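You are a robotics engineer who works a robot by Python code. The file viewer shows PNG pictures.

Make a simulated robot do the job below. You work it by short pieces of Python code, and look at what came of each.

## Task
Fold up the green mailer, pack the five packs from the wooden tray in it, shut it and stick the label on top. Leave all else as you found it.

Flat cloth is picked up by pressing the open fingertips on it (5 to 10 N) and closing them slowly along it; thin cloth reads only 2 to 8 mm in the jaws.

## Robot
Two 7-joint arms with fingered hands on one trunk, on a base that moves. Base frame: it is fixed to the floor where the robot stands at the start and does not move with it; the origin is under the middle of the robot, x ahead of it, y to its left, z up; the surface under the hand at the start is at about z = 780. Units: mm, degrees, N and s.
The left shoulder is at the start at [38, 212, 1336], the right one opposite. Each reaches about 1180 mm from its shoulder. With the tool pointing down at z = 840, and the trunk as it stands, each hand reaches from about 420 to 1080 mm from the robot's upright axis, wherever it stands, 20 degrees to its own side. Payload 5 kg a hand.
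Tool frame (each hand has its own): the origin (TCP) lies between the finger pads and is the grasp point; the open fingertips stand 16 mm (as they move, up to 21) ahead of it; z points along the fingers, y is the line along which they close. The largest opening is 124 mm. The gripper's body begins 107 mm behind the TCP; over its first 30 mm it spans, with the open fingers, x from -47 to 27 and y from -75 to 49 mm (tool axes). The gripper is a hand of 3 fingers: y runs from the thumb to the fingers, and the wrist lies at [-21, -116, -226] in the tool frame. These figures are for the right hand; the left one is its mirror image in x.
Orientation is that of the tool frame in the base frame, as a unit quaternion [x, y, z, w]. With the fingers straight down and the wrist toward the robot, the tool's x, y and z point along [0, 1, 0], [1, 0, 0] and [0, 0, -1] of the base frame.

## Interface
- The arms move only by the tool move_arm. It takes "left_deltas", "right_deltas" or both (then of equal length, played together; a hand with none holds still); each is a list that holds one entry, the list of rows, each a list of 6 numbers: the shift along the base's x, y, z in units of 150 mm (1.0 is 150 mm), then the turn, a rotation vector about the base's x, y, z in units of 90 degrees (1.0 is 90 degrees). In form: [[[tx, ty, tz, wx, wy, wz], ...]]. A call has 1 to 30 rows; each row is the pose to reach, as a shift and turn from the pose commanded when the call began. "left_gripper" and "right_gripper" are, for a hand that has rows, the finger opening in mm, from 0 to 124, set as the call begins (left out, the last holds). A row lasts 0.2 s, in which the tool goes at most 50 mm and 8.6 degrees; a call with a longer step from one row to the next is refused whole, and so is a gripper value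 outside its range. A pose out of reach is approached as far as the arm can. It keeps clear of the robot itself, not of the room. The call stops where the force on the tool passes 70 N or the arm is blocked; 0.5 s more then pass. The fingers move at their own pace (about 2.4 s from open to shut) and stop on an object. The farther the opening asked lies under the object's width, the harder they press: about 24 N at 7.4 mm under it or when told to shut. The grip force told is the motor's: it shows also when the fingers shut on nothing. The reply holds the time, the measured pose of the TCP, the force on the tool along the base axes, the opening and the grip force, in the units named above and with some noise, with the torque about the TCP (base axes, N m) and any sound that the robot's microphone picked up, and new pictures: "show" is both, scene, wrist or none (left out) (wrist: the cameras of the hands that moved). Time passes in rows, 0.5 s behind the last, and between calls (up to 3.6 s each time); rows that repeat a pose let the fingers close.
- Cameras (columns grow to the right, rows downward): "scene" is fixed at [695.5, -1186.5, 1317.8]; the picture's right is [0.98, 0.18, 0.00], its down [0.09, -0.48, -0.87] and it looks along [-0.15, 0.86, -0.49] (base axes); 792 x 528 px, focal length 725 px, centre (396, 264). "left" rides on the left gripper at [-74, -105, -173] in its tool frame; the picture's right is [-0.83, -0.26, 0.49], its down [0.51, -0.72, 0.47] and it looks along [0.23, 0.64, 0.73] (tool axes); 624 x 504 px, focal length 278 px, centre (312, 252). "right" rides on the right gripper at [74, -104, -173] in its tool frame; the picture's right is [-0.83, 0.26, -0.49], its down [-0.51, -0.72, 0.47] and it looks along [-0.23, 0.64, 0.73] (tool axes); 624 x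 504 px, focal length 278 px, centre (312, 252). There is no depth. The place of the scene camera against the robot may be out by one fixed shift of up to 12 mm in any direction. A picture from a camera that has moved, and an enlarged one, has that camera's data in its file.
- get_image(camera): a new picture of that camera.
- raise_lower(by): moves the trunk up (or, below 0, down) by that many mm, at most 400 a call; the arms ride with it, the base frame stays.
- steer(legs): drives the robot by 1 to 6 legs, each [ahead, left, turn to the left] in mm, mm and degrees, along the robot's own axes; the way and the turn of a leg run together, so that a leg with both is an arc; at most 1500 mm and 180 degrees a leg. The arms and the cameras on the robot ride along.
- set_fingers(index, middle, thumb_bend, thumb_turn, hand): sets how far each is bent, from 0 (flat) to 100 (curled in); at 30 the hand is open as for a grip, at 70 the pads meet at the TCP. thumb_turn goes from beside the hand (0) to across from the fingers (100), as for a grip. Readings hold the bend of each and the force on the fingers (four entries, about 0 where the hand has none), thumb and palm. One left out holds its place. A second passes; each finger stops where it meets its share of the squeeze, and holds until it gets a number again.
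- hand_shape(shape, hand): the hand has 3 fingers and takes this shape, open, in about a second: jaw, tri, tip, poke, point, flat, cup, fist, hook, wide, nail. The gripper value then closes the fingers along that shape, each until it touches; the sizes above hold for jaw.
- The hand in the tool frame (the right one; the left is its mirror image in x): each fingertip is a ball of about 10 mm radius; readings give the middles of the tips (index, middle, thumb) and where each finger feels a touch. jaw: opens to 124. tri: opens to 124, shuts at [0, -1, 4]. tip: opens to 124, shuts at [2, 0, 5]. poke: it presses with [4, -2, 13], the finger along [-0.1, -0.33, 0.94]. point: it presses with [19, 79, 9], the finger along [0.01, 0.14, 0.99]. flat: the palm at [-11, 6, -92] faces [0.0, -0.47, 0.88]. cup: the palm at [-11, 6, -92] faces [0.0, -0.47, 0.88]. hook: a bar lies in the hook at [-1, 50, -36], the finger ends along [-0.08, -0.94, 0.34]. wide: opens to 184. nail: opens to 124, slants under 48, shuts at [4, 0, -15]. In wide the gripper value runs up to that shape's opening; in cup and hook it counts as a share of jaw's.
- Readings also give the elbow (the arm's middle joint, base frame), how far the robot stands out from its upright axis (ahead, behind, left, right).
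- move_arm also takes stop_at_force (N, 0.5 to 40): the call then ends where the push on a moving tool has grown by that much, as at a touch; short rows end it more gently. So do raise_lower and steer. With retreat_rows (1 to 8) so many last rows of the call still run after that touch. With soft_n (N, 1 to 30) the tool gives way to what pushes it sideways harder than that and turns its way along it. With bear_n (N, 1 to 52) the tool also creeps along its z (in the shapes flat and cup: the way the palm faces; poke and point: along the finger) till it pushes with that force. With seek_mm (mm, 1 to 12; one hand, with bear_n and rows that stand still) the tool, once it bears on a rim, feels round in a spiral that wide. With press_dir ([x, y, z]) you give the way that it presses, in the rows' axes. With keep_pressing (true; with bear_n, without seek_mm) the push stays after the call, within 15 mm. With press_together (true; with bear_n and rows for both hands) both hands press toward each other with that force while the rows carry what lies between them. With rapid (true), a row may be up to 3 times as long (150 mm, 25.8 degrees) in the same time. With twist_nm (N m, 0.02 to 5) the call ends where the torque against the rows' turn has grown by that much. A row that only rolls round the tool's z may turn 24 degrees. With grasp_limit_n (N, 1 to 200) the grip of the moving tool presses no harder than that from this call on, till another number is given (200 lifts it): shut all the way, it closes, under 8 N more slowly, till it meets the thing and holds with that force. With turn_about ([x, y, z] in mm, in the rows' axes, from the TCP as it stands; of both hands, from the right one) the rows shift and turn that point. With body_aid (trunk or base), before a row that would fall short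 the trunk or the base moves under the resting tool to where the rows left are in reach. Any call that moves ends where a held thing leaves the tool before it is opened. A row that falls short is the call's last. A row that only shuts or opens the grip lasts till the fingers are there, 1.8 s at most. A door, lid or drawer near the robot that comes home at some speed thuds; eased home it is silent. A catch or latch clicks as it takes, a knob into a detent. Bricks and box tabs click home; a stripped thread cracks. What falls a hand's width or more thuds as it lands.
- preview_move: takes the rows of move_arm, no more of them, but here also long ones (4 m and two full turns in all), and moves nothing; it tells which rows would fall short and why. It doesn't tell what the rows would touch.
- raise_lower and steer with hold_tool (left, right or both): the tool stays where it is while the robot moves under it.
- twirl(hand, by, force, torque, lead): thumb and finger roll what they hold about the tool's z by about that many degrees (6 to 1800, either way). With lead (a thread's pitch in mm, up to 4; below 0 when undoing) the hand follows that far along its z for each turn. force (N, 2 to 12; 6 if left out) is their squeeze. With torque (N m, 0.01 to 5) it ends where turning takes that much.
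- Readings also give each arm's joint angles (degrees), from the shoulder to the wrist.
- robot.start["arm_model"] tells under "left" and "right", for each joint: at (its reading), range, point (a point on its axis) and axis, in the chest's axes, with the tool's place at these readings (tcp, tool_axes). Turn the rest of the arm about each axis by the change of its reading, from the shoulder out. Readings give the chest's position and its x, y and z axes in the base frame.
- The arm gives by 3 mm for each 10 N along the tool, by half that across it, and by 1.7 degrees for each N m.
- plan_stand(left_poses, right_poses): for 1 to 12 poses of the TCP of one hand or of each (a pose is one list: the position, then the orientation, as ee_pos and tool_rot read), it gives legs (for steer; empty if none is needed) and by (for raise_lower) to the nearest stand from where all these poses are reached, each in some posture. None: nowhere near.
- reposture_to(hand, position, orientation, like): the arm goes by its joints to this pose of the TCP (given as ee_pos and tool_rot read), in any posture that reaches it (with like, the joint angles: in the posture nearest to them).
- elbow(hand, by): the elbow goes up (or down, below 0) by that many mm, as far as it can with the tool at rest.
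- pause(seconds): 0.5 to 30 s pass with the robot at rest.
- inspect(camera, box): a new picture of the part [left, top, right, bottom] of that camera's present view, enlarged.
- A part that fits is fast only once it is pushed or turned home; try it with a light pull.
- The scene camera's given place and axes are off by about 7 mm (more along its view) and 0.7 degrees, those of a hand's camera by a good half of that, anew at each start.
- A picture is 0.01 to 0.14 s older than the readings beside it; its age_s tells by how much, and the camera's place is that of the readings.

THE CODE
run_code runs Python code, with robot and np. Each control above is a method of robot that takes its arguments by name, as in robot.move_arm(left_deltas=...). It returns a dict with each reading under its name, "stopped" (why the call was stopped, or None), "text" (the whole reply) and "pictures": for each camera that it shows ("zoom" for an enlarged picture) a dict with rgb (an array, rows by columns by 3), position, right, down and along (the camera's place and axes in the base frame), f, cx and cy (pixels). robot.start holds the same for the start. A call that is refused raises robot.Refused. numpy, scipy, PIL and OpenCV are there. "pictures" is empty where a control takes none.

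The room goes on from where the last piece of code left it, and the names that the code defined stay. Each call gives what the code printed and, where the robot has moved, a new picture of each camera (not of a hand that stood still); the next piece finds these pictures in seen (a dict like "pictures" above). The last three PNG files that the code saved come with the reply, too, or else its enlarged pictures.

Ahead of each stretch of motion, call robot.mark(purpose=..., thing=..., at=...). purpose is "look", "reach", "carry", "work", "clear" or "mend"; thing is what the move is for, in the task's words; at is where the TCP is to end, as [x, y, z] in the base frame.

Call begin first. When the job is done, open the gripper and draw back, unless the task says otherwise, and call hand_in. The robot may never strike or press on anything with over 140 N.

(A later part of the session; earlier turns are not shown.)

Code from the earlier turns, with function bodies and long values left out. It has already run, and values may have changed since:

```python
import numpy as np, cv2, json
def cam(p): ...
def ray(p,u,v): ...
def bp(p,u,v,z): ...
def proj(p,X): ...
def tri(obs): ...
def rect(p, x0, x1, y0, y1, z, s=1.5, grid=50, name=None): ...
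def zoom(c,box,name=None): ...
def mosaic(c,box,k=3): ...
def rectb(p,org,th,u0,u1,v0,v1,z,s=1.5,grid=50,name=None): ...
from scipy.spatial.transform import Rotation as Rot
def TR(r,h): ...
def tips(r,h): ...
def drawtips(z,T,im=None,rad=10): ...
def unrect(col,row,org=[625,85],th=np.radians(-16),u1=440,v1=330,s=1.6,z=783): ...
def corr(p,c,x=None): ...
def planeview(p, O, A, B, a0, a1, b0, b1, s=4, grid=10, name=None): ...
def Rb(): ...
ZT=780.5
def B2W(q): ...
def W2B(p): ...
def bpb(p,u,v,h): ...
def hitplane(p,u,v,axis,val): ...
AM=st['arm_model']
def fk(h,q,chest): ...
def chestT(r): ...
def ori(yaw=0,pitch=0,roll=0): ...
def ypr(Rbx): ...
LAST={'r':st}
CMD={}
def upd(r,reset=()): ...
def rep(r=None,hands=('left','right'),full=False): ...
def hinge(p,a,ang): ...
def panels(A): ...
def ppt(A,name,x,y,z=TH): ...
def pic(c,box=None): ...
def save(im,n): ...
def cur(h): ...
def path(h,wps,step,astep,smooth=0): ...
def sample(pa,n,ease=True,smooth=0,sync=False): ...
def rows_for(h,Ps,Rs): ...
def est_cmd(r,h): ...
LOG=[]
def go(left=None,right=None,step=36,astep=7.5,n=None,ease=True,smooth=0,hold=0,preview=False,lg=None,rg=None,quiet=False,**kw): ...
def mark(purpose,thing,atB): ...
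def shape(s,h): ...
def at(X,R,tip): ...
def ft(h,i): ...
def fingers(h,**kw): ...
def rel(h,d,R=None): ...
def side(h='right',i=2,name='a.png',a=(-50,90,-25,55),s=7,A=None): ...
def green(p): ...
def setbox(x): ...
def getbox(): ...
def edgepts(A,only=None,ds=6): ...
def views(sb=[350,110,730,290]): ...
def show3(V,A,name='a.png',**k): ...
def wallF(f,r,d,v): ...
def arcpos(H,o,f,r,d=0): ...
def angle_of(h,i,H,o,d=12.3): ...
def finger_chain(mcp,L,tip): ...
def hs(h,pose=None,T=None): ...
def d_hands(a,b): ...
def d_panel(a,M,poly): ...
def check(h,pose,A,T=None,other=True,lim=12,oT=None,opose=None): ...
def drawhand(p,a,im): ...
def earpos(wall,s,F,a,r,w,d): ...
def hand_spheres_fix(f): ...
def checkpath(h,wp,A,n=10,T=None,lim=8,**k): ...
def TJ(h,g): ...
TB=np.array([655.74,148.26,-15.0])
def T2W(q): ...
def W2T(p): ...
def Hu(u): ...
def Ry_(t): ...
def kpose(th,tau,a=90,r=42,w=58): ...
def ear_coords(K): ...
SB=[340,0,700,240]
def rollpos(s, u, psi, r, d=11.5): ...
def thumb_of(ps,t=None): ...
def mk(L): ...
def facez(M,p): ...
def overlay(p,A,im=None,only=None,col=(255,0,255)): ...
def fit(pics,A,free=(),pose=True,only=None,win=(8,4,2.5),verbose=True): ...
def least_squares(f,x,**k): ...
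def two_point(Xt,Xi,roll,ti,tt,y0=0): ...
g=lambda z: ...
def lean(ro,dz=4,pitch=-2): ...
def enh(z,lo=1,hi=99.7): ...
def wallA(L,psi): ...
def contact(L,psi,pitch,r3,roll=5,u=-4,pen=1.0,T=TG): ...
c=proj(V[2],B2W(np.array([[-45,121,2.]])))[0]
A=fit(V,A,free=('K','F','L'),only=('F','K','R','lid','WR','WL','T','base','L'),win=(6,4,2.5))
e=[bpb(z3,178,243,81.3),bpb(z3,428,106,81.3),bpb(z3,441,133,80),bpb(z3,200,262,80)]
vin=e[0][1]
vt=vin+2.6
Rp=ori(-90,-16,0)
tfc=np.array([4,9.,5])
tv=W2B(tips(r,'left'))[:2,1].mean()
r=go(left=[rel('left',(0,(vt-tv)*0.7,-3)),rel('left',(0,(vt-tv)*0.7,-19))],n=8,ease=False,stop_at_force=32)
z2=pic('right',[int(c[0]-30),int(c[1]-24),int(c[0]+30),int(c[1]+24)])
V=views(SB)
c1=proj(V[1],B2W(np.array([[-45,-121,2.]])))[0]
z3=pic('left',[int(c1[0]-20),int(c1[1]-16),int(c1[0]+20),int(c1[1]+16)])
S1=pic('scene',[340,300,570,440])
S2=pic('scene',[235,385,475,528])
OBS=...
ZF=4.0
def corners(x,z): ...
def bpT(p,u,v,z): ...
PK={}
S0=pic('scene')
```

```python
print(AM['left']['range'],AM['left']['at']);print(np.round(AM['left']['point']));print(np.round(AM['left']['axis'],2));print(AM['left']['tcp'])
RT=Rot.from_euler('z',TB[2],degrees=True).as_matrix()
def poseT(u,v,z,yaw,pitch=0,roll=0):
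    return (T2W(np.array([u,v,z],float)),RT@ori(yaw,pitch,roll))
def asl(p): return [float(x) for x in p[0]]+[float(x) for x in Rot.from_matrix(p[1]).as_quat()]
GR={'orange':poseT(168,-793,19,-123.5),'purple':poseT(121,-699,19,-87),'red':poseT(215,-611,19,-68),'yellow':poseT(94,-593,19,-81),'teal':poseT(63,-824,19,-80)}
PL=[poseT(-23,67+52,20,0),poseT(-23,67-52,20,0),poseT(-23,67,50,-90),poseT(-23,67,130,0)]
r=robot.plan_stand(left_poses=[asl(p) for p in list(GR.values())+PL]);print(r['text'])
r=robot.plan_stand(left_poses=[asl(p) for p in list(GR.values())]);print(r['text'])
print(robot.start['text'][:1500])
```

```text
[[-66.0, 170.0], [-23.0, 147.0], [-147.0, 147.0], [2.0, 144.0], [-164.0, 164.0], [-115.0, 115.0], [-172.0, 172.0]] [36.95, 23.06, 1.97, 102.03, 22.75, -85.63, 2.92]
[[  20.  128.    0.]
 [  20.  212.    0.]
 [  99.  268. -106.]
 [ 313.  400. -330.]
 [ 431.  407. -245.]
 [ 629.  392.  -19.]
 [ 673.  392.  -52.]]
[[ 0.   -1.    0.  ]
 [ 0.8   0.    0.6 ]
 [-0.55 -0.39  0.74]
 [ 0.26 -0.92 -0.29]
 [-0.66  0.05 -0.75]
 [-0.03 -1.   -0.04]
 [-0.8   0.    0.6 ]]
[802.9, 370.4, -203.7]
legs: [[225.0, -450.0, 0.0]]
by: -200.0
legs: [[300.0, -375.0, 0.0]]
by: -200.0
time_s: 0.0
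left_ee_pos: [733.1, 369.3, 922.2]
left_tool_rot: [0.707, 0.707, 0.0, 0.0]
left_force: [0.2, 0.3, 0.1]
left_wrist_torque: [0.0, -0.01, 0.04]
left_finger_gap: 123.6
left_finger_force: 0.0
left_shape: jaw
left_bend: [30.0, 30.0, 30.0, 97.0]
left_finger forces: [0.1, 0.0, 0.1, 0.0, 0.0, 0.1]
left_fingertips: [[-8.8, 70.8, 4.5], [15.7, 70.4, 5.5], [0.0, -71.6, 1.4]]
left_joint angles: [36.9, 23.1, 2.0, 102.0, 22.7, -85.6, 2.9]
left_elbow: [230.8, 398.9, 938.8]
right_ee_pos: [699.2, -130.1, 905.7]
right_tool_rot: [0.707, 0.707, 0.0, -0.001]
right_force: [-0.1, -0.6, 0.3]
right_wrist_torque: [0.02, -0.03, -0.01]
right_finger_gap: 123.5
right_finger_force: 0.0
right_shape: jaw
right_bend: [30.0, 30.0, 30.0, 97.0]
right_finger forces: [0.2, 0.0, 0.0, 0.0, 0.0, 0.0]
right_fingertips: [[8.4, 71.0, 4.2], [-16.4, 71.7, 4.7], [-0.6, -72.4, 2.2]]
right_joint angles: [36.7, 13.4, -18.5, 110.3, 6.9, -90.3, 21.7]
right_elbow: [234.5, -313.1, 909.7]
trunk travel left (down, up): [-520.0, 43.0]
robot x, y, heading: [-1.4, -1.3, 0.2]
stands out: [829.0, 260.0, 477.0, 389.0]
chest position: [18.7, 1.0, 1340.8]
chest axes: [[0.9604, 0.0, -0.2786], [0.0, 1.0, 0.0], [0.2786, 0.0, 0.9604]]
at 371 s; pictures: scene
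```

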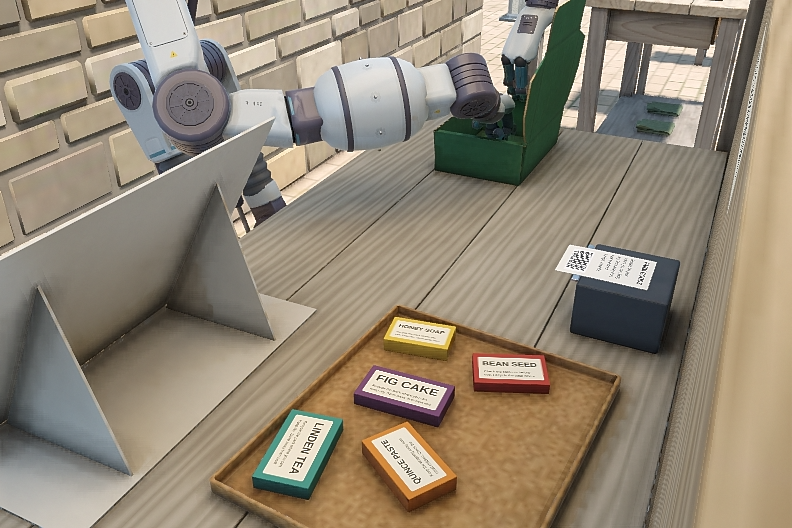

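```python
def chest_at(u,v,hT,dz=0,dx=0):
    h=np.radians(hT+TB[2]);Rz=Rot.from_euler('z',h).as_matrix();C=np.eye(4)
    C[:3,:3]=Rz@np.array([[0.9604,0,-0.2786],[0,1,0],[0.2786,0,0.9604]]).T
    o=T2W(np.array([u,v,0.]));C[:3,3]=np.r_[o[:2],0]+Rz@np.array([14+dx,0,1342+dz]);return C
def ik(h,pose,C,q0,w=0.02,qref=None):
    lo,hi=np.array(AM[h]['range']).T;q0=np.clip(q0,lo+3.1,hi-3.1);qref=q0 if qref is None else qref
    def f(q):
        p,R,J=fk(h,q,C);return np.r_[p-pose[0],Rot.from_matrix(R@pose[1].T).as_rotvec()*200,w*(q-qref)]
    s=least_squares(f,q0,bounds=(lo+3,hi-3),max_nfev=40);return s.x,np.linalg.norm(s.fun[:6])
def board_d(P):
    # distance of points (T frame) to the leaning board
    P=np.atleast_2d(P);a=np.array([-250,0.]);b=np.array([-105,264.]);d=b-a
    t=np.clip(((P[:,[0,2]]-a)@d)/(d@d),0,1);e=P[:,[0,2]]-(a+t[:,None]*d)
    dv=np.maximum(P[:,1]+578,0)+np.maximum(-1010-P[:,1],0);return np.sqrt((e**2).sum(1)+dv**2)
def arm_clear(h,q,C):
    p,R,J=fk(h,q,C);J=W2T(J);t=np.linspace(0,1,12)[:,None]
    return min(board_d(J[1]+t*(J[3]-J[1])).min()-75,board_d(J[3]+t*(J[5]-J[3])).min()-65,board_d(J[5]+t*(J[6]-J[5])).min()-60),np.round(J[3])
qN=np.array([60,20,-20,60,20,-70,0.]);qF=np.array([90,40,-100,70,-60,45,100.])
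for st in [(-590,-465,-30),(-600,-500,-15),(-590,-560,-15),(-600,-420,-45)]:
    C=chest_at(*st);print('stand',st,'L shoulder',np.round(W2T((C@[20,212,0,1])[:3])))
    for n,p in list(GR.items())+[('boxL',PL[0]),('boxR',PL[1]),('box90',PL[2])]:
        o=[]
        for q0 in (qN,qF):
            q,e=ik('left',p,C,q0);o.append((np.round(q).astype(int).tolist(),round(e),*[np.round(x) for x in arm_clear('left',q,C)]))
        print('  ',n,o[0],'|',o[1])
```

```text
stand (-590, -465, -30) L shoulder [-455. -298.  556.]
   orange ([65, 9, -22, 47, 58, -88, -84], 0, np.float64(50.0), array([-100., -437.,  265.])) | ([88, 22, -97, 47, -53, 59, 95], 0, np.float64(156.0), array([  -8., -387.,  408.]))
   purple ([44, 23, -22, 85, 53, -74, -39], 0, np.float64(113.0), array([-165., -265.,  176.])) | ([97, 42, -116, 85, -78, 22, 156], 0, np.float64(163.0), array([  13., -228.,  481.]))
   red ([43, 27, -15, 81, 49, -69, -30], 0, np.float64(185.0), array([-158., -229.,  186.])) | ([110, 41, -140, 81, -54, 8, 154], 0, np.float64(233.0), array([  20., -232.,  556.]))
   yellow ([32, 32, -17, 98, 56, -72, -33], 0, np.float64(155.0), array([-204., -158.,  172.])) | ([80, 57, -94, 98, -101, 30, 169], 0, np.float64(163.0), array([-40., -96., 428.]))
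   teal ([47, 14, -31, 84, 41, -69, -22], 0, np.float64(22.0), array([-176., -342.,  168.])) | ([112, 18, -144, 82, -58, 3, 169], 9, np.float64(109.0), array([   8., -419.,  574.]))
   boxL ([-6, 16, 69, 104, 45, -75, -27], 0, np.float64(453.0), array([-511.,  -74.,  136.])) | ([77, 115, -121, 104, -26, -11, 129], 0, np.float64(460.0), array([-369.,  169.,  623.]))
   boxR ([-7, 11, 61, 115, 38, -75, -17], 0, np.float64(452.0), array([-540., -108.,  124.])) | ([68, 110, -113, 115, -14, -24, 121], 0, np.float64(460.0), array([-324.,  157.,  629.]))
   box90 ([-5, 35, 59, 87, 75, -112, -97], 0, np.float64(457.0), array([-407.,   21.,  201.])) | ([94, 109, -121, 87, -35, 56, 64], 0, np.float64(460.0), array([-336.,  166.,  566.]))
stand (-600, -500, -15) L shoulder [-513. -304.  556.]
   orange ([76, -10, -15, 21, 45, -85, -99], 0, np.float64(25.0), array([-127., -500.,  349.])) | ([87, -2, -95, 21, -54, 71, 83], 0, np.float64(77.0), array([ -93., -471.,  395.]))
   purple ([51, 11, -29, 75, 52, -76, -47], 0, np.float64(88.0), array([-209., -310.,  185.])) | ([95, 26, -113, 75, -67, 28, 141], 0, np.float64(149.0), array([ -47., -241.,  460.]))
   red ([53, 15, -23, 70, 48, -70, -39], 0, np.float64(156.0), array([-193., -280.,  200.])) | ([99, 30, -119, 70, -64, 22, 151], 0, np.float64(220.0), array([ -48., -210.,  484.]))
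   yellow ([43, 22, -27, 89, 55, -76, -41], 0, np.float64(143.0), array([-248., -208.,  168.])) | ([94, 40, -111, 89, -83, 26, 155], 0, np.float64(162.0), array([ -76., -130.,  462.]))
   teal ([51, 3, -37, 76, 41, -70, -30], 0, np.float64(-4.0), array([-224., -376.,  180.])) | ([74, 17, -78, 76, -114, 47, 169], 0, np.float64(45.0), array([-101., -300.,  310.]))
   boxL ([4, 25, 50, 98, 43, -75, -26], 0, np.float64(484.0), array([-517.,  -65.,  140.])) | ([40, 100, -78, 98, -1, -7, 105], 0, np.float64(497.0), array([-401.,  160.,  602.]))
   boxR ([2, 21, 43, 109, 37, -74, -16], 0, np.float64(481.0), array([-544.,  -96.,  125.])) | ([65, 97, -96, 109, 16, -21, 85], 0, np.float64(497.0), array([-411.,  164.,  571.]))
   box90 ([15, 41, 36, 78, 71, -112, -99], 0, np.float64(484.0), array([-405.,   11.,  211.])) | ([84, 90, -106, 78, -38, 61, 66], 0, np.float64(497.0), array([-360.,  150.,  534.]))
stand (-590, -560, -15) L shoulder [-503. -364.  556.]
   orange ([66, -1, -22, 42, 53, -92, -92], 0, np.float64(-2.0), array([-134., -490.,  276.])) | ([88, 11, -97, 42, -55, 65, 89], 0, np.float64(116.0), array([ -53., -425.,  402.]))
   purple ([47, 16, -28, 82, 55, -78, -48], 0, np.float64(85.0), array([-214., -319.,  176.])) | ([96, 33, -113, 82, -69, 28, 140], 0, np.float64(149.0), array([ -47., -245.,  465.]))
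   red ([49, 19, -21, 75, 51, -72, -40], 0, np.float64(150.0), array([-200., -294.,  191.])) | ([99, 37, -119, 75, -65, 22, 148], 0, np.float64(218.0), array([ -52., -216.,  487.]))
   yellow ([39, 26, -23, 93, 58, -76, -43], 0, np.float64(140.0), array([-259., -223.,  168.])) | ([94, 46, -111, 93, -81, 26, 150], 0, np.float64(162.0), array([ -88., -140.,  468.]))
   teal ([48, 9, -36, 84, 44, -72, -30], 0, np.float64(-2.0), array([-224., -379.,  166.])) | ([70, 24, -75, 84, -115, 49, 169], 0, np.float64(44.0), array([-102., -299.,  301.]))
   boxL ([5, 28, 55, 91, 46, -75, -32], 0, np.float64(442.0), array([-494., -107.,  151.])) | ([55, 100, -93, 91, -29, 0, 131], 0, np.float64(463.0), array([-411.,  105.,  594.]))
   boxR ([2, 23, 48, 104, 41, -75, -22], 0, np.float64(439.0), array([-528., -142.,  131.])) | ([51, 100, -87, 104, 9, -13, 94], 0, np.float64(463.0), array([-403.,  104.,  594.]))
   box90 ([15, 46, 37, 70, 72, -112, -105], 0, np.float64(446.0), array([-392.,  -24.,  237.])) | ([83, 90, -106, 70, -34, 66, 60], 0, np.float64(463.0), array([-351.,   90.,  532.]))
stand (-600, -420, -45) L shoulder [-427. -294.  556.]
   orange ([58, 20, -12, 54, 59, -88, -80], 0, np.float64(71.0), array([ -85., -418.,  243.])) | ([87, 38, -96, 54, -51, 55, 98], 0, np.float64(183.0), array([  28., -368.,  421.]))
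   purple ([35, 32, -11, 89, 55, -71, -34], 0, np.float64(127.0), array([-134., -237.,  180.])) | ([90, 58, -105, 89, -90, 24, 166], 0, np.float64(168.0), array([  37., -211.,  466.]))
   red ([32, 35, -3, 86, 50, -67, -25], 0, np.float64(198.0), array([-134., -200.,  188.])) | ([113, 56, -144, 85, -68, 6, 169], 3, np.float64(242.0), array([  48., -225.,  563.]))
   yellow ([21, 44, -9, 102, 59, -63, -24], 0, np.float64(162.0), array([-147., -107.,  214.])) | ([37, 64, -41, 102, -111, 42, 169], 0, np.float64(163.0), array([-55., -72., 349.]))
   teal ([42, 24, -22, 88, 41, -68, -17], 0, np.float64(38.0), array([-142., -321.,  171.])) | ([113, 33, -144, 88, 41, -8, 70], 0, np.float64(102.0), array([  37., -413.,  576.]))
   boxL ([-9, 7, 85, 107, 45, -77, -29], 0, np.float64(437.0), array([-500.,  -88.,  129.])) | ([87, 131, -134, 107, -30, -12, 131], 0, np.float64(444.0), array([-359.,  176.,  628.]))
   boxR ([-15, 3, 72, 118, 41, -72, -14], 0, np.float64(442.0), array([-552.,  -87.,  142.])) | ([75, 121, -129, 118, -26, -28, 136], 0, np.float64(444.0), array([-271.,  149.,  653.]))
   box90 ([-16, 26, 76, 91, 76, -112, -96], 0, np.float64(442.0), array([-408.,   25.,  198.])) | ([91, 124, -126, 91, -28, 52, 58], 0, np.float64(444.0), array([-304.,  168.,  599.]))
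at 371 s; pictures: none, as the robot has not moved
```

```python
def RP(r=None): return (r or LAST['r'])['robot x, y, heading']
def R2B(x,y,z,yaw=0,pitch=0,roll=0,rp=None):
    X,Y,H=rp or RP();c,s=np.cos(np.radians(H)),np.sin(np.radians(H))
    return (W2B(np.array([X+c*x-s*y,Y+s*x+c*y,ZT+z])),ori(yaw+H-getbox()[2],pitch,roll))
def T2B(u,v,z,yaw=0,pitch=0,roll=0): return (W2B(T2W(np.array([u,v,z],float))),ori(yaw+TB[2]-getbox()[2],pitch,roll))
CMD['left']=est_cmd(LAST['r'],'left');CMD['right']=est_cmd(LAST['r'],'right')
Lw=[((-8,128,125),ori(-90,-10,0)),((-70,230,170),ori(-55,0,0)),R2B(470,400,190,-10)]
Rw=[((0,-46,70),ori(88,15,-3)),((-15,-60,130),ori(80,10,-3)),((-130,-170,175),ori(45,0,0)),R2B(400,-270,200,0)]
print(np.round(Lw[-1][0]),np.round(Rw[-1][0]))
checkpath('left',Lw,A,n=12,lim=20);checkpath('right',Rw,A,n=12,lim=12,other=False)
go(left=Lw,right=Rw,preview=True,smooth=1)
print([ (l['time_s'],l['robot x, y, heading']) for l in LOG[:3]])
import glob
```

```text
[-139.  283.  190.] [-230. -384.  200.]
16 rows: right hand would fall short: row 12, 13, 14, 15, 16 (row 12: joint 4 at its end (1 is at the shoulder); short by 7.0 mm and 1.0 degrees; the last pose is in reach with the trunk moved by -450.0 mm; with body_aid the robot looks for a place from which the rows are in reach)
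left fingertips at the last pose, as now bent (base frame): [[591.0, 524.0, 964.0], [602.0, 547.0, 964.0], [588.0, 538.0, 965.0]]
right fingertips at the last pose, as now bent (base frame): [[324.0, -83.0, 977.0], [320.0, -101.0, 1035.0], [385.0, -52.0, 1014.0]]
[(7.1, [25.6, 289.4, -17.5]), (9.8, [25.6, 289.4, -17.5]), (11.3, [25.6, 289.4, -17.5])]
at 371 s; pictures: scene
```

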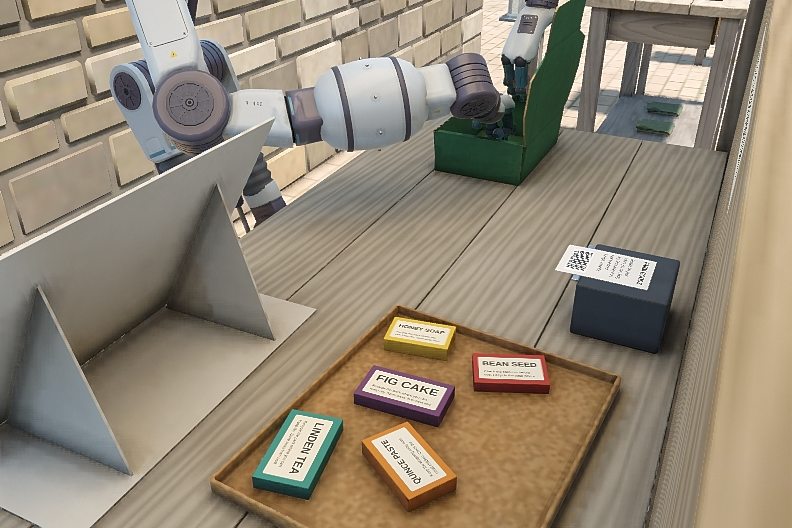

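```python
Rw=[((0,-46,70),ori(88,15,-3)),((-15,-60,130),ori(80,10,-3)),((-130,-190,160),ori(45,0,0)),R2B(400,-390,120,-10)]
r=go(left=Lw,right=Rw,preview=True,smooth=1)
if 'every row' in r['text']:
    mark('clear','mailer',Lw[-1][0])
    r=go(left=Lw,right=Rw,smooth=1,lg=80,n=17)
    print(r['stands out'])
```

```text
19 rows: every row is in reach
left fingertips at the last pose, as now bent (base frame): [[591.0, 524.0, 964.0], [602.0, 547.0, 964.0], [588.0, 538.0, 965.0]]
right fingertips at the last pose, as now bent (base frame): [[289.0, -197.0, 897.0], [282.0, -214.0, 955.0], [354.0, -177.0, 934.0]]
!! off target left [-1.1  4.6 -4.2]
t 378.9 stopped: None []
left B [-139.7  288.1  185.8] ypr [-11.9   0.2   0. ] F [ 0.5 -0.7 -0.5] gap 79.8 ff [0.0, 0.0, 0.1, 0.0, 0.0, 0.0] bend [44.0, 44.0, 45.0, 99.0]
   tips [[-92.8, 270.2, 180.9], [-87.5, 292.8, 180.9], [-189.5, 298.7, 182.8]] elb [-584.  324.  124.] q [10.3, 24.0, 26.5, 134.6, -138.5, 97.6, 172.4]
right B [-232.2 -505.5  116. ] ypr [-11.5  -0.4  -0. ] F [ 0.9 -0.6  1.2] gap 0.1 ff [0.0, 0.0, 0.0, 0.0, 0.0, 0.1] bend [64.0, 93.0, 0.0, 9.0]
   tips [[-221.8, -504.1, 109.3], [-238.1, -517.2, 172.9], [-177.2, -463.4, 152.8]] elb [-730. -725.  352.] q [-24.5, 59.0, 16.5, 141.2, 26.5, -66.5, 50.6]
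TEXT: ["left joints allow a turn about the tool's z of: [360.0, -20.0]", "right joints allow a turn about the tool's z of: [50.0, -270.0]"]
[564.0, 260.0, 523.0, 724.0]
at 379 s; pictures: scene, right, left
```

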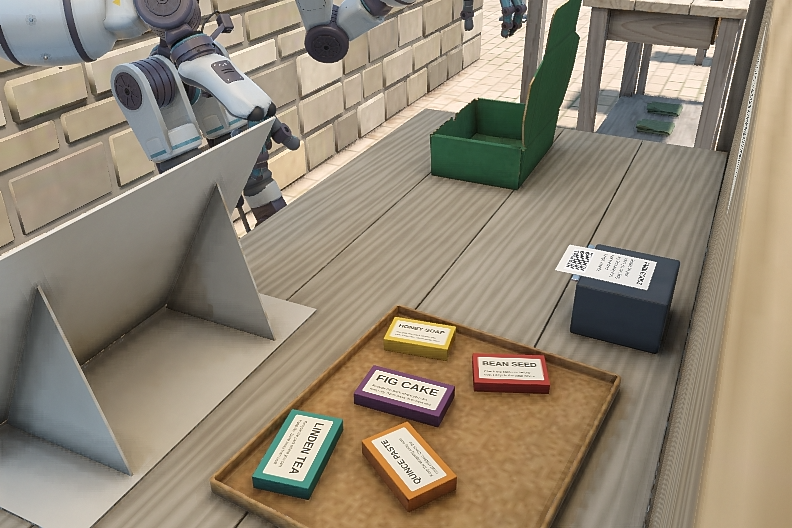

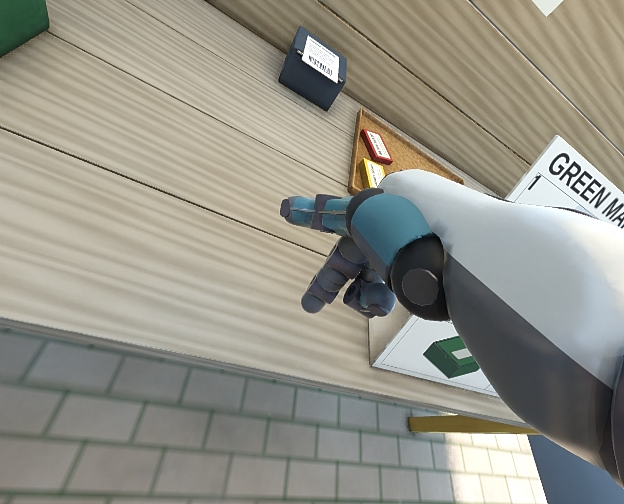

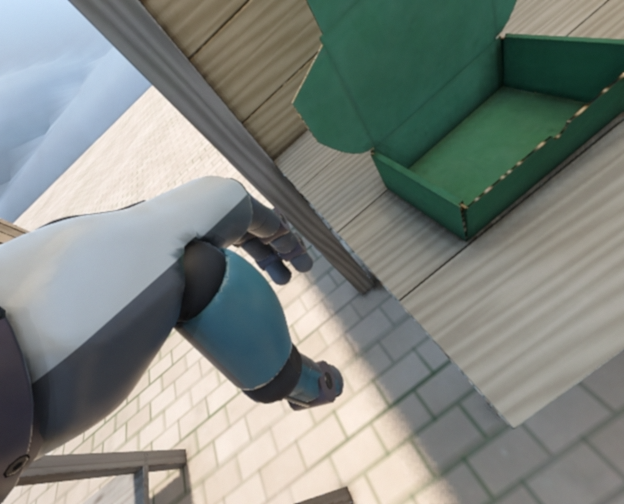

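```python
A.update(L=90,L2=90,L3=90,R=90,R2=90,R3=90,FL=90,KL=90)
V=views(SB);setbox(getbox()+np.array([-8,-22,0]))
A=fit(V,A,free=('K','F','lid'),only=('F','K','R','L','lid','WR','WL','T','base'),win=(16,8,4,2.5));show3(V,A)
print(np.round(W2T(B2W(np.zeros(3)))))
C=chestT(LAST['r']);q0=np.array(LAST['r']['left_joint angles'])
pe=R2B(480,400,200,-25);pw=(B2W(pe[0]),Rb()@pe[1])
q1,e=ik('left',pw,C,np.array([10,24,26,130,41,-97,-8.]));print(np.round(q1),e)
for t in np.linspace(0,1,9):
    p,R,J=fk('left',q0+t*(q1-q0),C);print(np.round(W2B(p)),check('left',(W2B(p),Rb().T@R),A,lim=80,other=False))
zb=pic('right',[360,120,624,420]);save(zb['rgb'],'c.png')
```

```text
box [644.43 197.71 -13.84] {'K': 84.7, 'F': 85.2, 'lid': -0.3} n [322, 116, 19] med 0.82
[-24.  45.   0.]
[ 13.  28.  26. 131.  53. -99. -17.] 0.002256290665869033
[-129.  314.  187.] []
[-67. 233. 275.] []
[-42. 197. 404.] []
[-33. 242. 521.] []
[-14. 342. 561.] []
[ 16. 427. 501.] []
[ 27. 439. 378.] []
[-17. 380. 261.] []
[-118.  310.  200.] []
at 379 s; pictures: a.png, b.png, c.png
```

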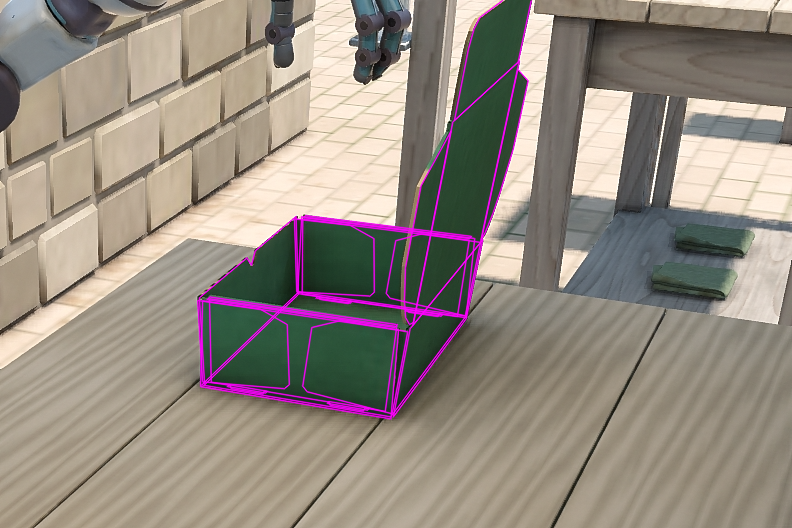

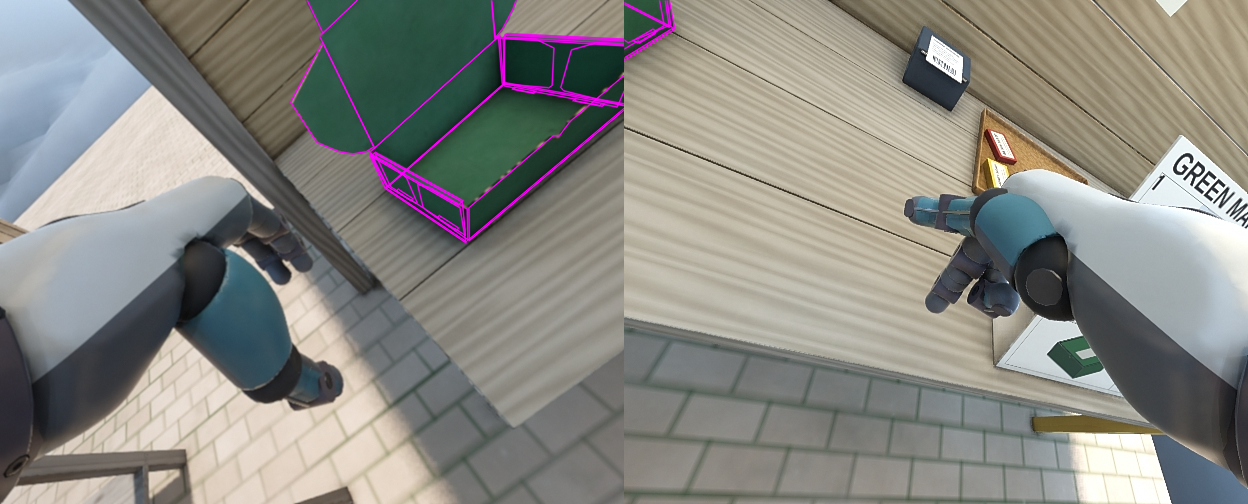

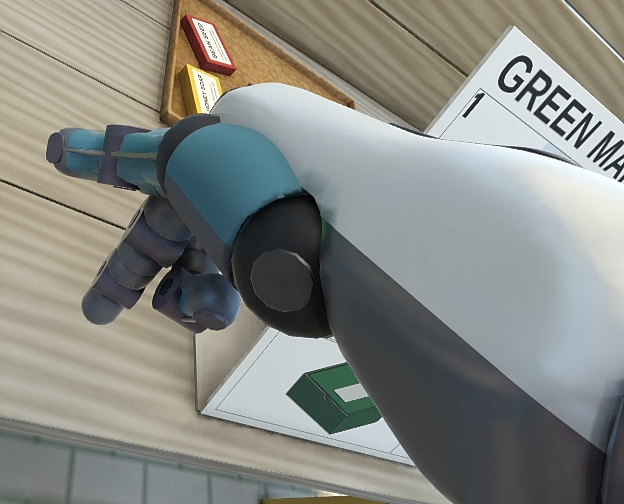

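```python
mark('reach','packs in the wooden tray',pe[0])
try:
    r=upd(robot.reposture_to(hand='left',position=[float(x) for x in pw[0]],orientation=[float(x) for x in Rot.from_matrix(pw[1]).as_quat()],like=[float(x) for x in q1]))
    CMD['left']=pw;rep(r)
    print([l for l in r['text'].split('\n') if not l.startswith(('left_','right_'))])
except robot.Refused as e: print('refused',e)
```

```text
t 387.1 stopped: None []
left B [-119.3  309.7  200.1] ypr [-28.7  -0.    0.3] F [-0.7 -0.2 -0.8] gap 79.7 ff [0.1, 0.0, 0.0, 0.1, 0.0, 0.1] bend [44.0, 44.0, 45.0, 99.0]
   tips [[-79.5, 279.0, 195.1], [-67.9, 299.1, 195.2], [-163.8, 334.2, 197.2]] elb [-575.  452.  186.] q [8.2, 37.6, 22.7, 130.7, 56.9, -89.9, -10.9]
right B [-246.3 -475.4  116.1] ypr [-13.3  -0.4  -0. ] F [ 0.1  0.8 -0.2] gap 0.1 ff [0.0, 0.0, 0.0, 0.0, 0.0, 0.0] bend [64.0, 93.0, 0.0, 9.0]
   tips [[-234.0, -475.1, 108.9], [-252.7, -487.0, 173.0], [-190.5, -436.9, 152.6]] elb [-751. -679.  352.] q [-24.5, 59.0, 16.4, 141.1, 26.5, -66.4, 50.6]
['time_s: 387.1', 'trunk travel left (down, up): [-520.0, 44.0]', 'robot x, y, heading: [25.6, 289.4, -17.5]', 'stands out: [575.0, 260.0, 602.0, 724.0]', 'chest position: [42.4, 285.6, 1342.4]', 'chest axes: [[0.9166, -0.2861, -0.2792], [0.2979, 0.9546, -0.0001], [0.2665, -0.0831, 0.9602]]']
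at 387 s; pictures: scene, left
```

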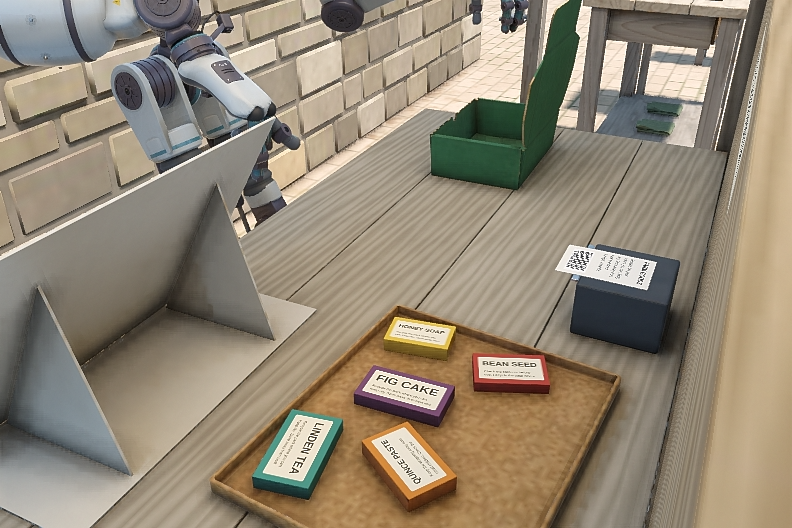

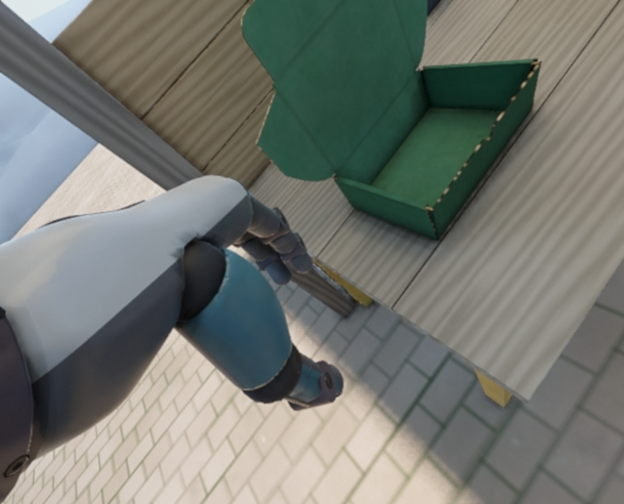

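```python
S0=pic('scene');save(pic('scene',[200,0,520,240])['rgb'],'a.png')
print('wall foot',[np.round(bpT(S0,*q,-ZT)) for q in[(480,63),(430,100),(375,142),(310,192),(240,245)]])
def arc(u,v,h,a,l,t,n=12):
    out=[]
    for k in range(n+1):
        s=np.linspace(0,k/n,50);th=np.radians(h+t*s)
        out.append((u+np.trapz(a*np.cos(th)-l*np.sin(th),s),v+np.trapz(a*np.sin(th)+l*np.cos(th),s),h+t*k/n))
    return np.array(out)
if not hasattr(np,'trapz'): np.trapz=np.trapezoid
u0,v0=W2T(np.array([*RP()[:2],ZT]))[:2];h0=RP()[2]-TB[2]
tgt=(-595,-440,-38)
so=least_squares(lambda x:arc(u0,v0,h0,x[0],x[1],tgt[2]-h0,1)[-1][:2]-tgt[:2],[100,-400]);leg=[*so.x,tgt[2]-h0];print(leg)
qL=LAST['r']['left_joint angles'];qR=LAST['r']['right_joint angles']
for u,v,h in arc(u0,v0,h0,*leg,n=8):
    C=chest_at(u,v,h);pl,Rl,Jl=fk('left',qL,C);pr,Rr,Jr=fk('right',qR,C)
    SR,NR=hs('right',(W2B(pr),Rb().T@Rr));bd=(board_d(W2T(B2W(SR[:,:3])))-SR[:,3]).min()
    SL,NL=hs('left',(W2B(pl),Rb().T@Rl));bl=(board_d(W2T(B2W(SL[:,:3])))-SL[:,3]).min()
    print(np.round([u,v,h]),'L',np.round(W2T(pl)),check('left',(W2B(pl),Rb().T@Rl),A,lim=60,other=False),round(bl),'R',np.round(W2T(pr)),round(bd),'Relb',np.round(W2T(Jr[3])))
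```

```text
wall foot [array([-1305.,  3674.,  -780.]), array([-1284.,  2715.,  -780.]), array([-1258.,  1924.,  -780.]), array([-1233.,  1236.,  -780.]), array([-1218.,   693.,  -780.])]
[np.float64(193.2025678840012), np.float64(-376.31789664129263), np.float64(-35.5)]
[-645.  -27.   -2.] L [-150.  350.  201.] [] 874 R [-264. -438.  118.] 116 Relb [-768. -649.  353.]
[-625.  -76.   -7.] L [-102.  261.  201.] [] 783 R [-277. -515.  118.] 66 Relb [-796. -686.  353.]
[-609. -126.  -11.] L [-61. 170. 201.] [] 692 R [-296. -591.  118.] 53 Relb [-826. -722.  353.]
[-596. -177.  -16.] L [-27.  75. 201.] [('lid', 32.6, 'middle1'), ('T', 32.6, 'middle1')] 600 R [-320. -666.  118.] 70 Relb [-859. -755.  353.]
[-588. -229.  -20.] L [ -1. -22. 201.] [('lid', 11.4, 'middle1'), ('T', 11.3, 'middle1'), ('WR', 14.6, 'middle2')] 508 R [-350. -738.  118.] 95 Relb [-895. -785.  353.]
[-583. -282.  -25.] L [  18. -121.  201.] [('T', 56.4, 'palm'), ('WR', 11.4, 'middle3')] 416 R [-386. -807.  118.] 125 Relb [-932. -812.  353.]
[-583. -335.  -29.] L [  29. -221.  201.] [] 326 R [-427. -874.  118.] 160 Relb [-972. -836.  353.]
[-587. -388.  -34.] L [  32. -321.  201.] [] 240 R [-473. -937.  118.] 200 Relb [-1013.  -857.   353.]
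[-595. -440.  -38.] L [  27. -421.  201.] [] 164 R [-524. -996.  118.] 244 Relb [-1056.  -875.   353.]
at 387 s; pictures: a.png
```

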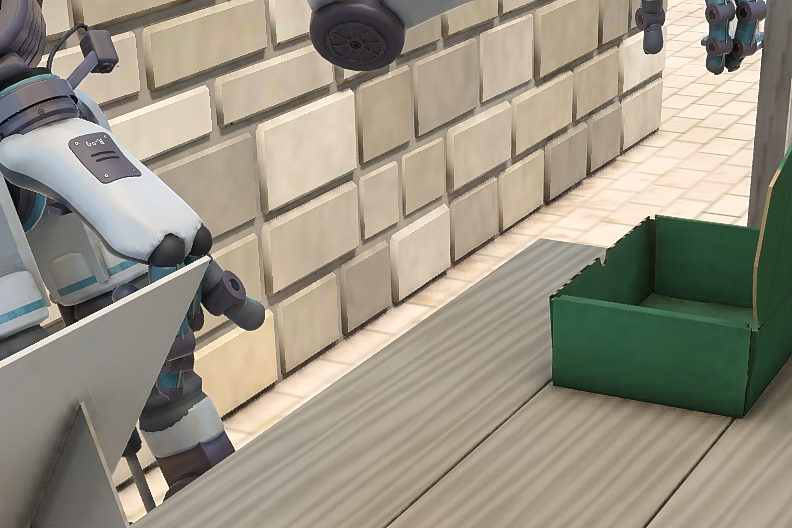

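```python
zs=pic('scene',[200,0,520,240])
print('wall foot',[np.round(bpT(zs,*q,-ZT)) for q in[(660,131),(545,205),(447,268),(282,378),(225,418)]])
tgt=(-590,-440,-35);mid=(-640,-250,-16)
def legto(s,t):
    so=least_squares(lambda x:arc(*s,x[0],x[1],t[2]-s[2],1)[-1][:2]-t[:2],[0,-200]);return [float(so.x[0]),float(so.x[1]),float(t[2]-s[2])]
legs=[legto((u0,v0,h0),mid),legto(mid,tgt)];print(np.round(legs,1))
for u,v,h in np.r_[arc(u0,v0,h0,*legs[0],n=4),arc(*mid,*legs[1],n=5)[1:]]:
    C=chest_at(u,v,h);pl,Rl,Jl=fk('left',qL,C);pr,Rr,Jr=fk('right',qR,C)
    SR,NR=hs('right',(W2B(pr),Rb().T@Rr));bd=(board_d(W2T(B2W(SR[:,:3])))-SR[:,3]).min()
    print(np.round([u,v,h]),'L',np.round(W2T(pl)),check('left',(W2B(pl),Rb().T@Rl),A,lim=80,other=False),'R',np.round(W2T(pr)),round(bd),'Relb',np.round(W2T(Jr[3])))
C=chest_at(*tgt)
for n,p in GR.items():
    q,e=ik('left',p,C,qN);print(n,np.round(q),round(e),arm_clear('left',q,C))
```

```text
wall foot [array([-1338.,  3766.,  -780.]), array([-1352.,  2840.,  -780.]), array([-1362.,  2231.,  -780.]), array([-1362.,  1432.,  -780.]), array([-1357.,  1202.,  -780.])]
[[  41.1 -220.   -13.5]
 [ 127.5 -150.7  -19. ]]
[-645.  -27.   -2.] L [-150.  350.  201.] [] R [-264. -438.  118.] 116 Relb [-768. -649.  353.]
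[-639.  -82.   -6.] L [-122.  264.  201.] [] R [-283. -516.  118.] 70 Relb [-798. -696.  353.]
[-636. -138.   -9.] L [-100.  177.  201.] [] R [-306. -592.  118.] 63 Relb [-831. -742.  353.]
[-636. -194.  -13.] L [-82.  89. 201.] [] R [-333. -666.  118.] 83 Relb [-867. -785.  353.]
[-640. -250.  -16.] L [-70.   0. 201.] [('lid', 77.0, 'middle1'), ('T', 77.1, 'middle1')] R [-365. -739.  118.] 110 Relb [-905. -826.  353.]
[-625. -287.  -20.] L [-40. -74. 201.] [('lid', 62.7, 'middle1'), ('T', 65.6, 'middle1'), ('WR', 52.1, 'middle2')] R [-383. -793.  118.] 124 Relb [-927. -844.  353.]
[-612. -324.  -24.] L [ -14. -151.  201.] [('WR', 54.4, 'middle3')] R [-405. -845.  118.] 142 Relb [-951. -860.  353.]
[-602. -362.  -27.] L [   6. -229.  201.] [] R [-430. -896.  118.] 163 Relb [-976. -875.  353.]
[-595. -401.  -31.] L [  21. -309.  201.] [] R [-458. -945.  118.] 187 Relb [-1001.  -888.   353.]
[-590. -440.  -35.] L [  30. -389.  201.] [] R [-490. -992.  118.] 214 Relb [-1028.  -899.   353.]
orange [ 63.  11. -17.  49.  56. -88. -83.] 0 (np.float64(55.532658328248345), array([ -96., -431.,  257.]))
purple [ 42.  26. -20.  86.  53. -72. -36.] 0 (np.float64(120.06448593343023), array([-150., -251.,  176.]))
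red [ 40.  30. -13.  83.  49. -68. -27.] 0 (np.float64(192.48948180754826), array([-145., -213.,  186.]))
yellow [ 29.  34. -14.  99.  55. -70. -30.] 0 (np.float64(157.15331937919746), array([-188., -143.,  175.]))
teal [ 46.  17. -28.  85.  40. -69. -20.] 0 (np.float64(28.78818648945021), array([-162., -333.,  169.]))
at 387 s; pictures: 631_zoom.png
```

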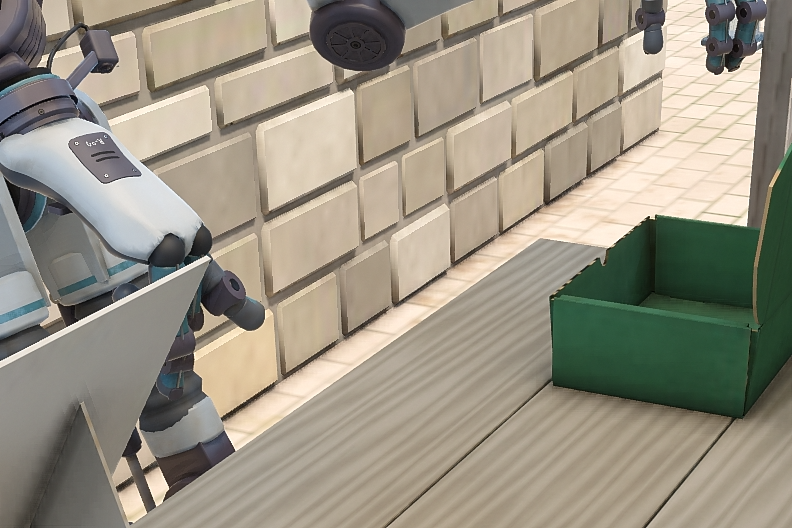

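```python
tgt=(-592,-440,-37);legs=[legto((u0,v0,h0),mid),legto(mid,tgt)]
mark('reach','packs in the wooden tray',T2B(30,-410,200)[0])
def steer(legs,**k):
    r=upd(robot.steer(legs=legs,**k))
    for h in('left','right'): CMD[h]=est_cmd(r,h)
    rep(r);print([l for l in r['text'].split('\n') if not l.startswith(('left_','right_','chest'))])
    print('T',np.round(W2T(np.array([*RP()[:2],ZT]))[:2]),RP()[2]-TB[2]);return r
r=steer(legs)
V=views(SB)
save(np.hstack([V[1]['rgb'],V[2]['rgb']]),'a.png')
```

```text
t 391.9 stopped: None []
left B [  50.4 -469.4  198.8] ypr [-63.5   0.    0.3] F [ 0.1 -0.4  0.5] gap 79.7 ff [0.0, 0.0, 0.1, 0.1, 0.0, 0.0] bend [44.0, 44.0, 45.0, 99.0]
   tips [[65.6, -517.2, 193.8], [86.6, -507.3, 193.9], [27.8, -423.8, 195.9]] elb [-239.  -91.  183.] q [8.1, 37.5, 22.8, 130.7, 57.1, -89.8, -10.9]
right B [ -503.1 -1041.6   116.4] ypr [-48.3  -0.3   0.1] F [ 0.1  0.2 -0.2] gap 0.1 ff [0.0, 0.1, 0.0, 0.0, 0.0, 0.0] bend [63.0, 93.0, 0.0, 10.0]
   tips [[-492.7, -1048.4, 109.2], [-515.0, -1047.4, 173.3], [-435.3, -1042.0, 153.0]] elb [-1033.  -916.   353.] q [-24.5, 59.0, 16.4, 141.1, 26.5, -66.4, 50.6]
['time_s: 391.9', 'trunk travel left (down, up): [-520.0, 43.0]', 'robot x, y, heading: [-27.0, -131.2, -52.2]', 'stands out: [575.0, 260.0, 601.0, 724.0]']
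T [-587. -447.] -37.2
at 392 s; pictures: scene, right, left, a.png
```

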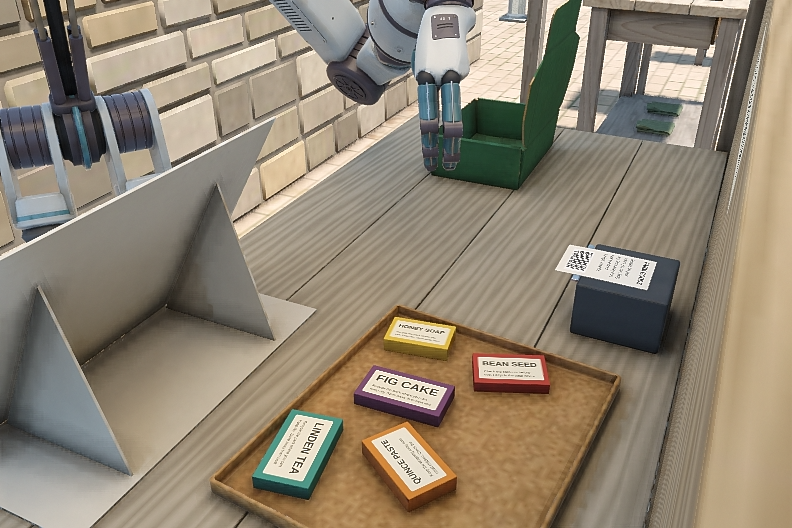

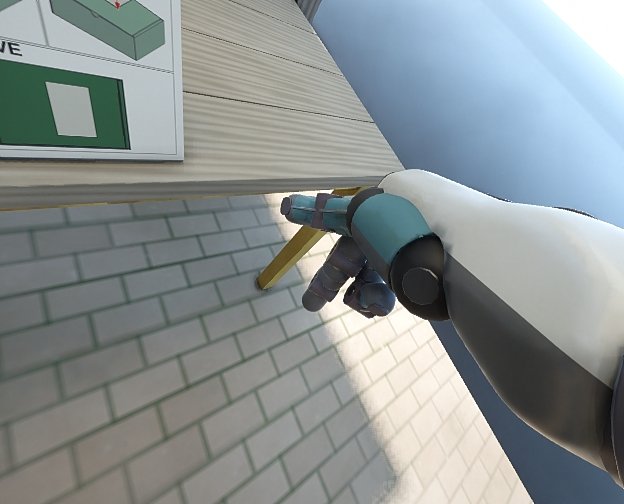

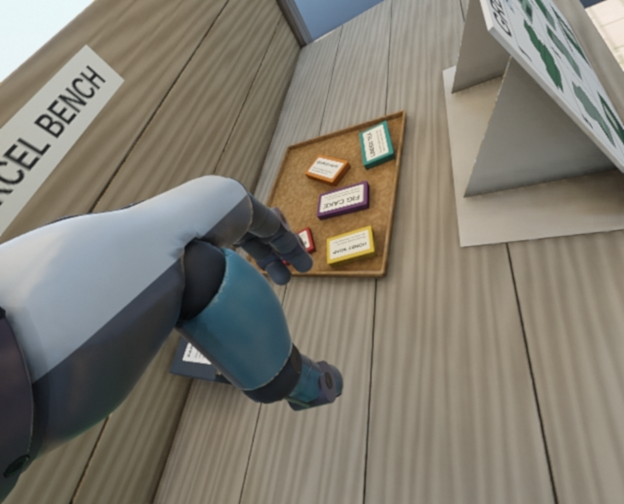

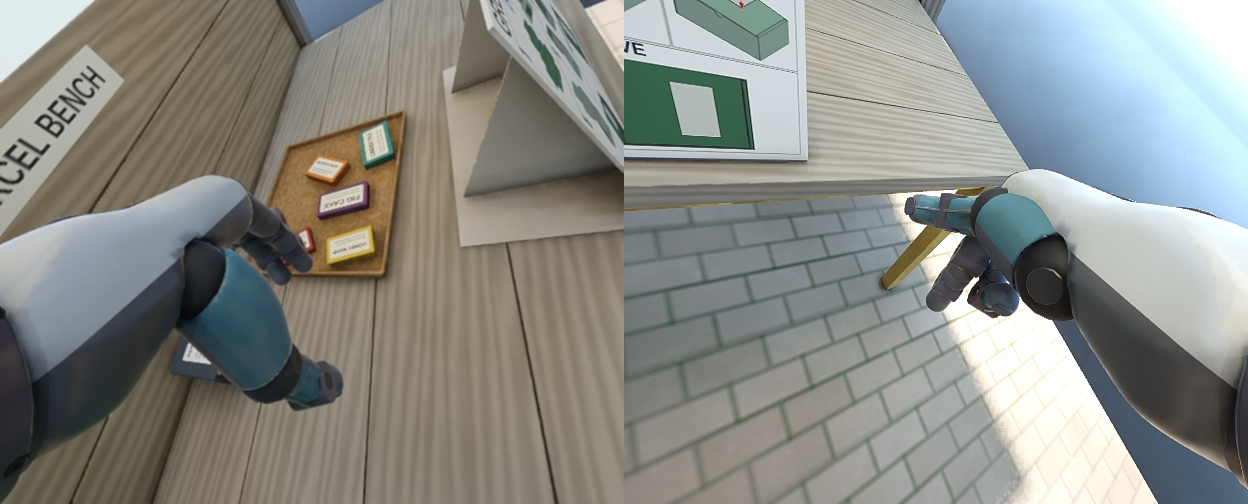

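```python
def boardview(p,sc=2.0,off=0):
    vv=np.arange(-560,-1030,-1/sc);ss=np.arange(320,-20,-1/sc);d=np.array([145,264.])/np.hypot(145,264)
    Sg,Vg=np.meshgrid(ss,vv,indexing='ij');X=np.stack([-252+off+Sg*d[0],Vg,Sg*d[1]],-1).reshape(-1,3)
    uv=proj(p,T2W(X)).reshape(*Sg.shape,2).astype(np.float32)-.5
    return cv2.remap(p['rgb'],uv[...,0],uv[...,1],cv2.INTER_CUBIC)
zl=pic('left',[440,0,624,185]);zr=pic('right',[0,0,200,170])
save(boardview(zl),'a.png');save(boardview(zr),'b.png');save(np.hstack([zl['rgb'],zr['rgb']]),'c.png')
```

```text
at 392 s; pictures: a.png, b.png, c.png
```

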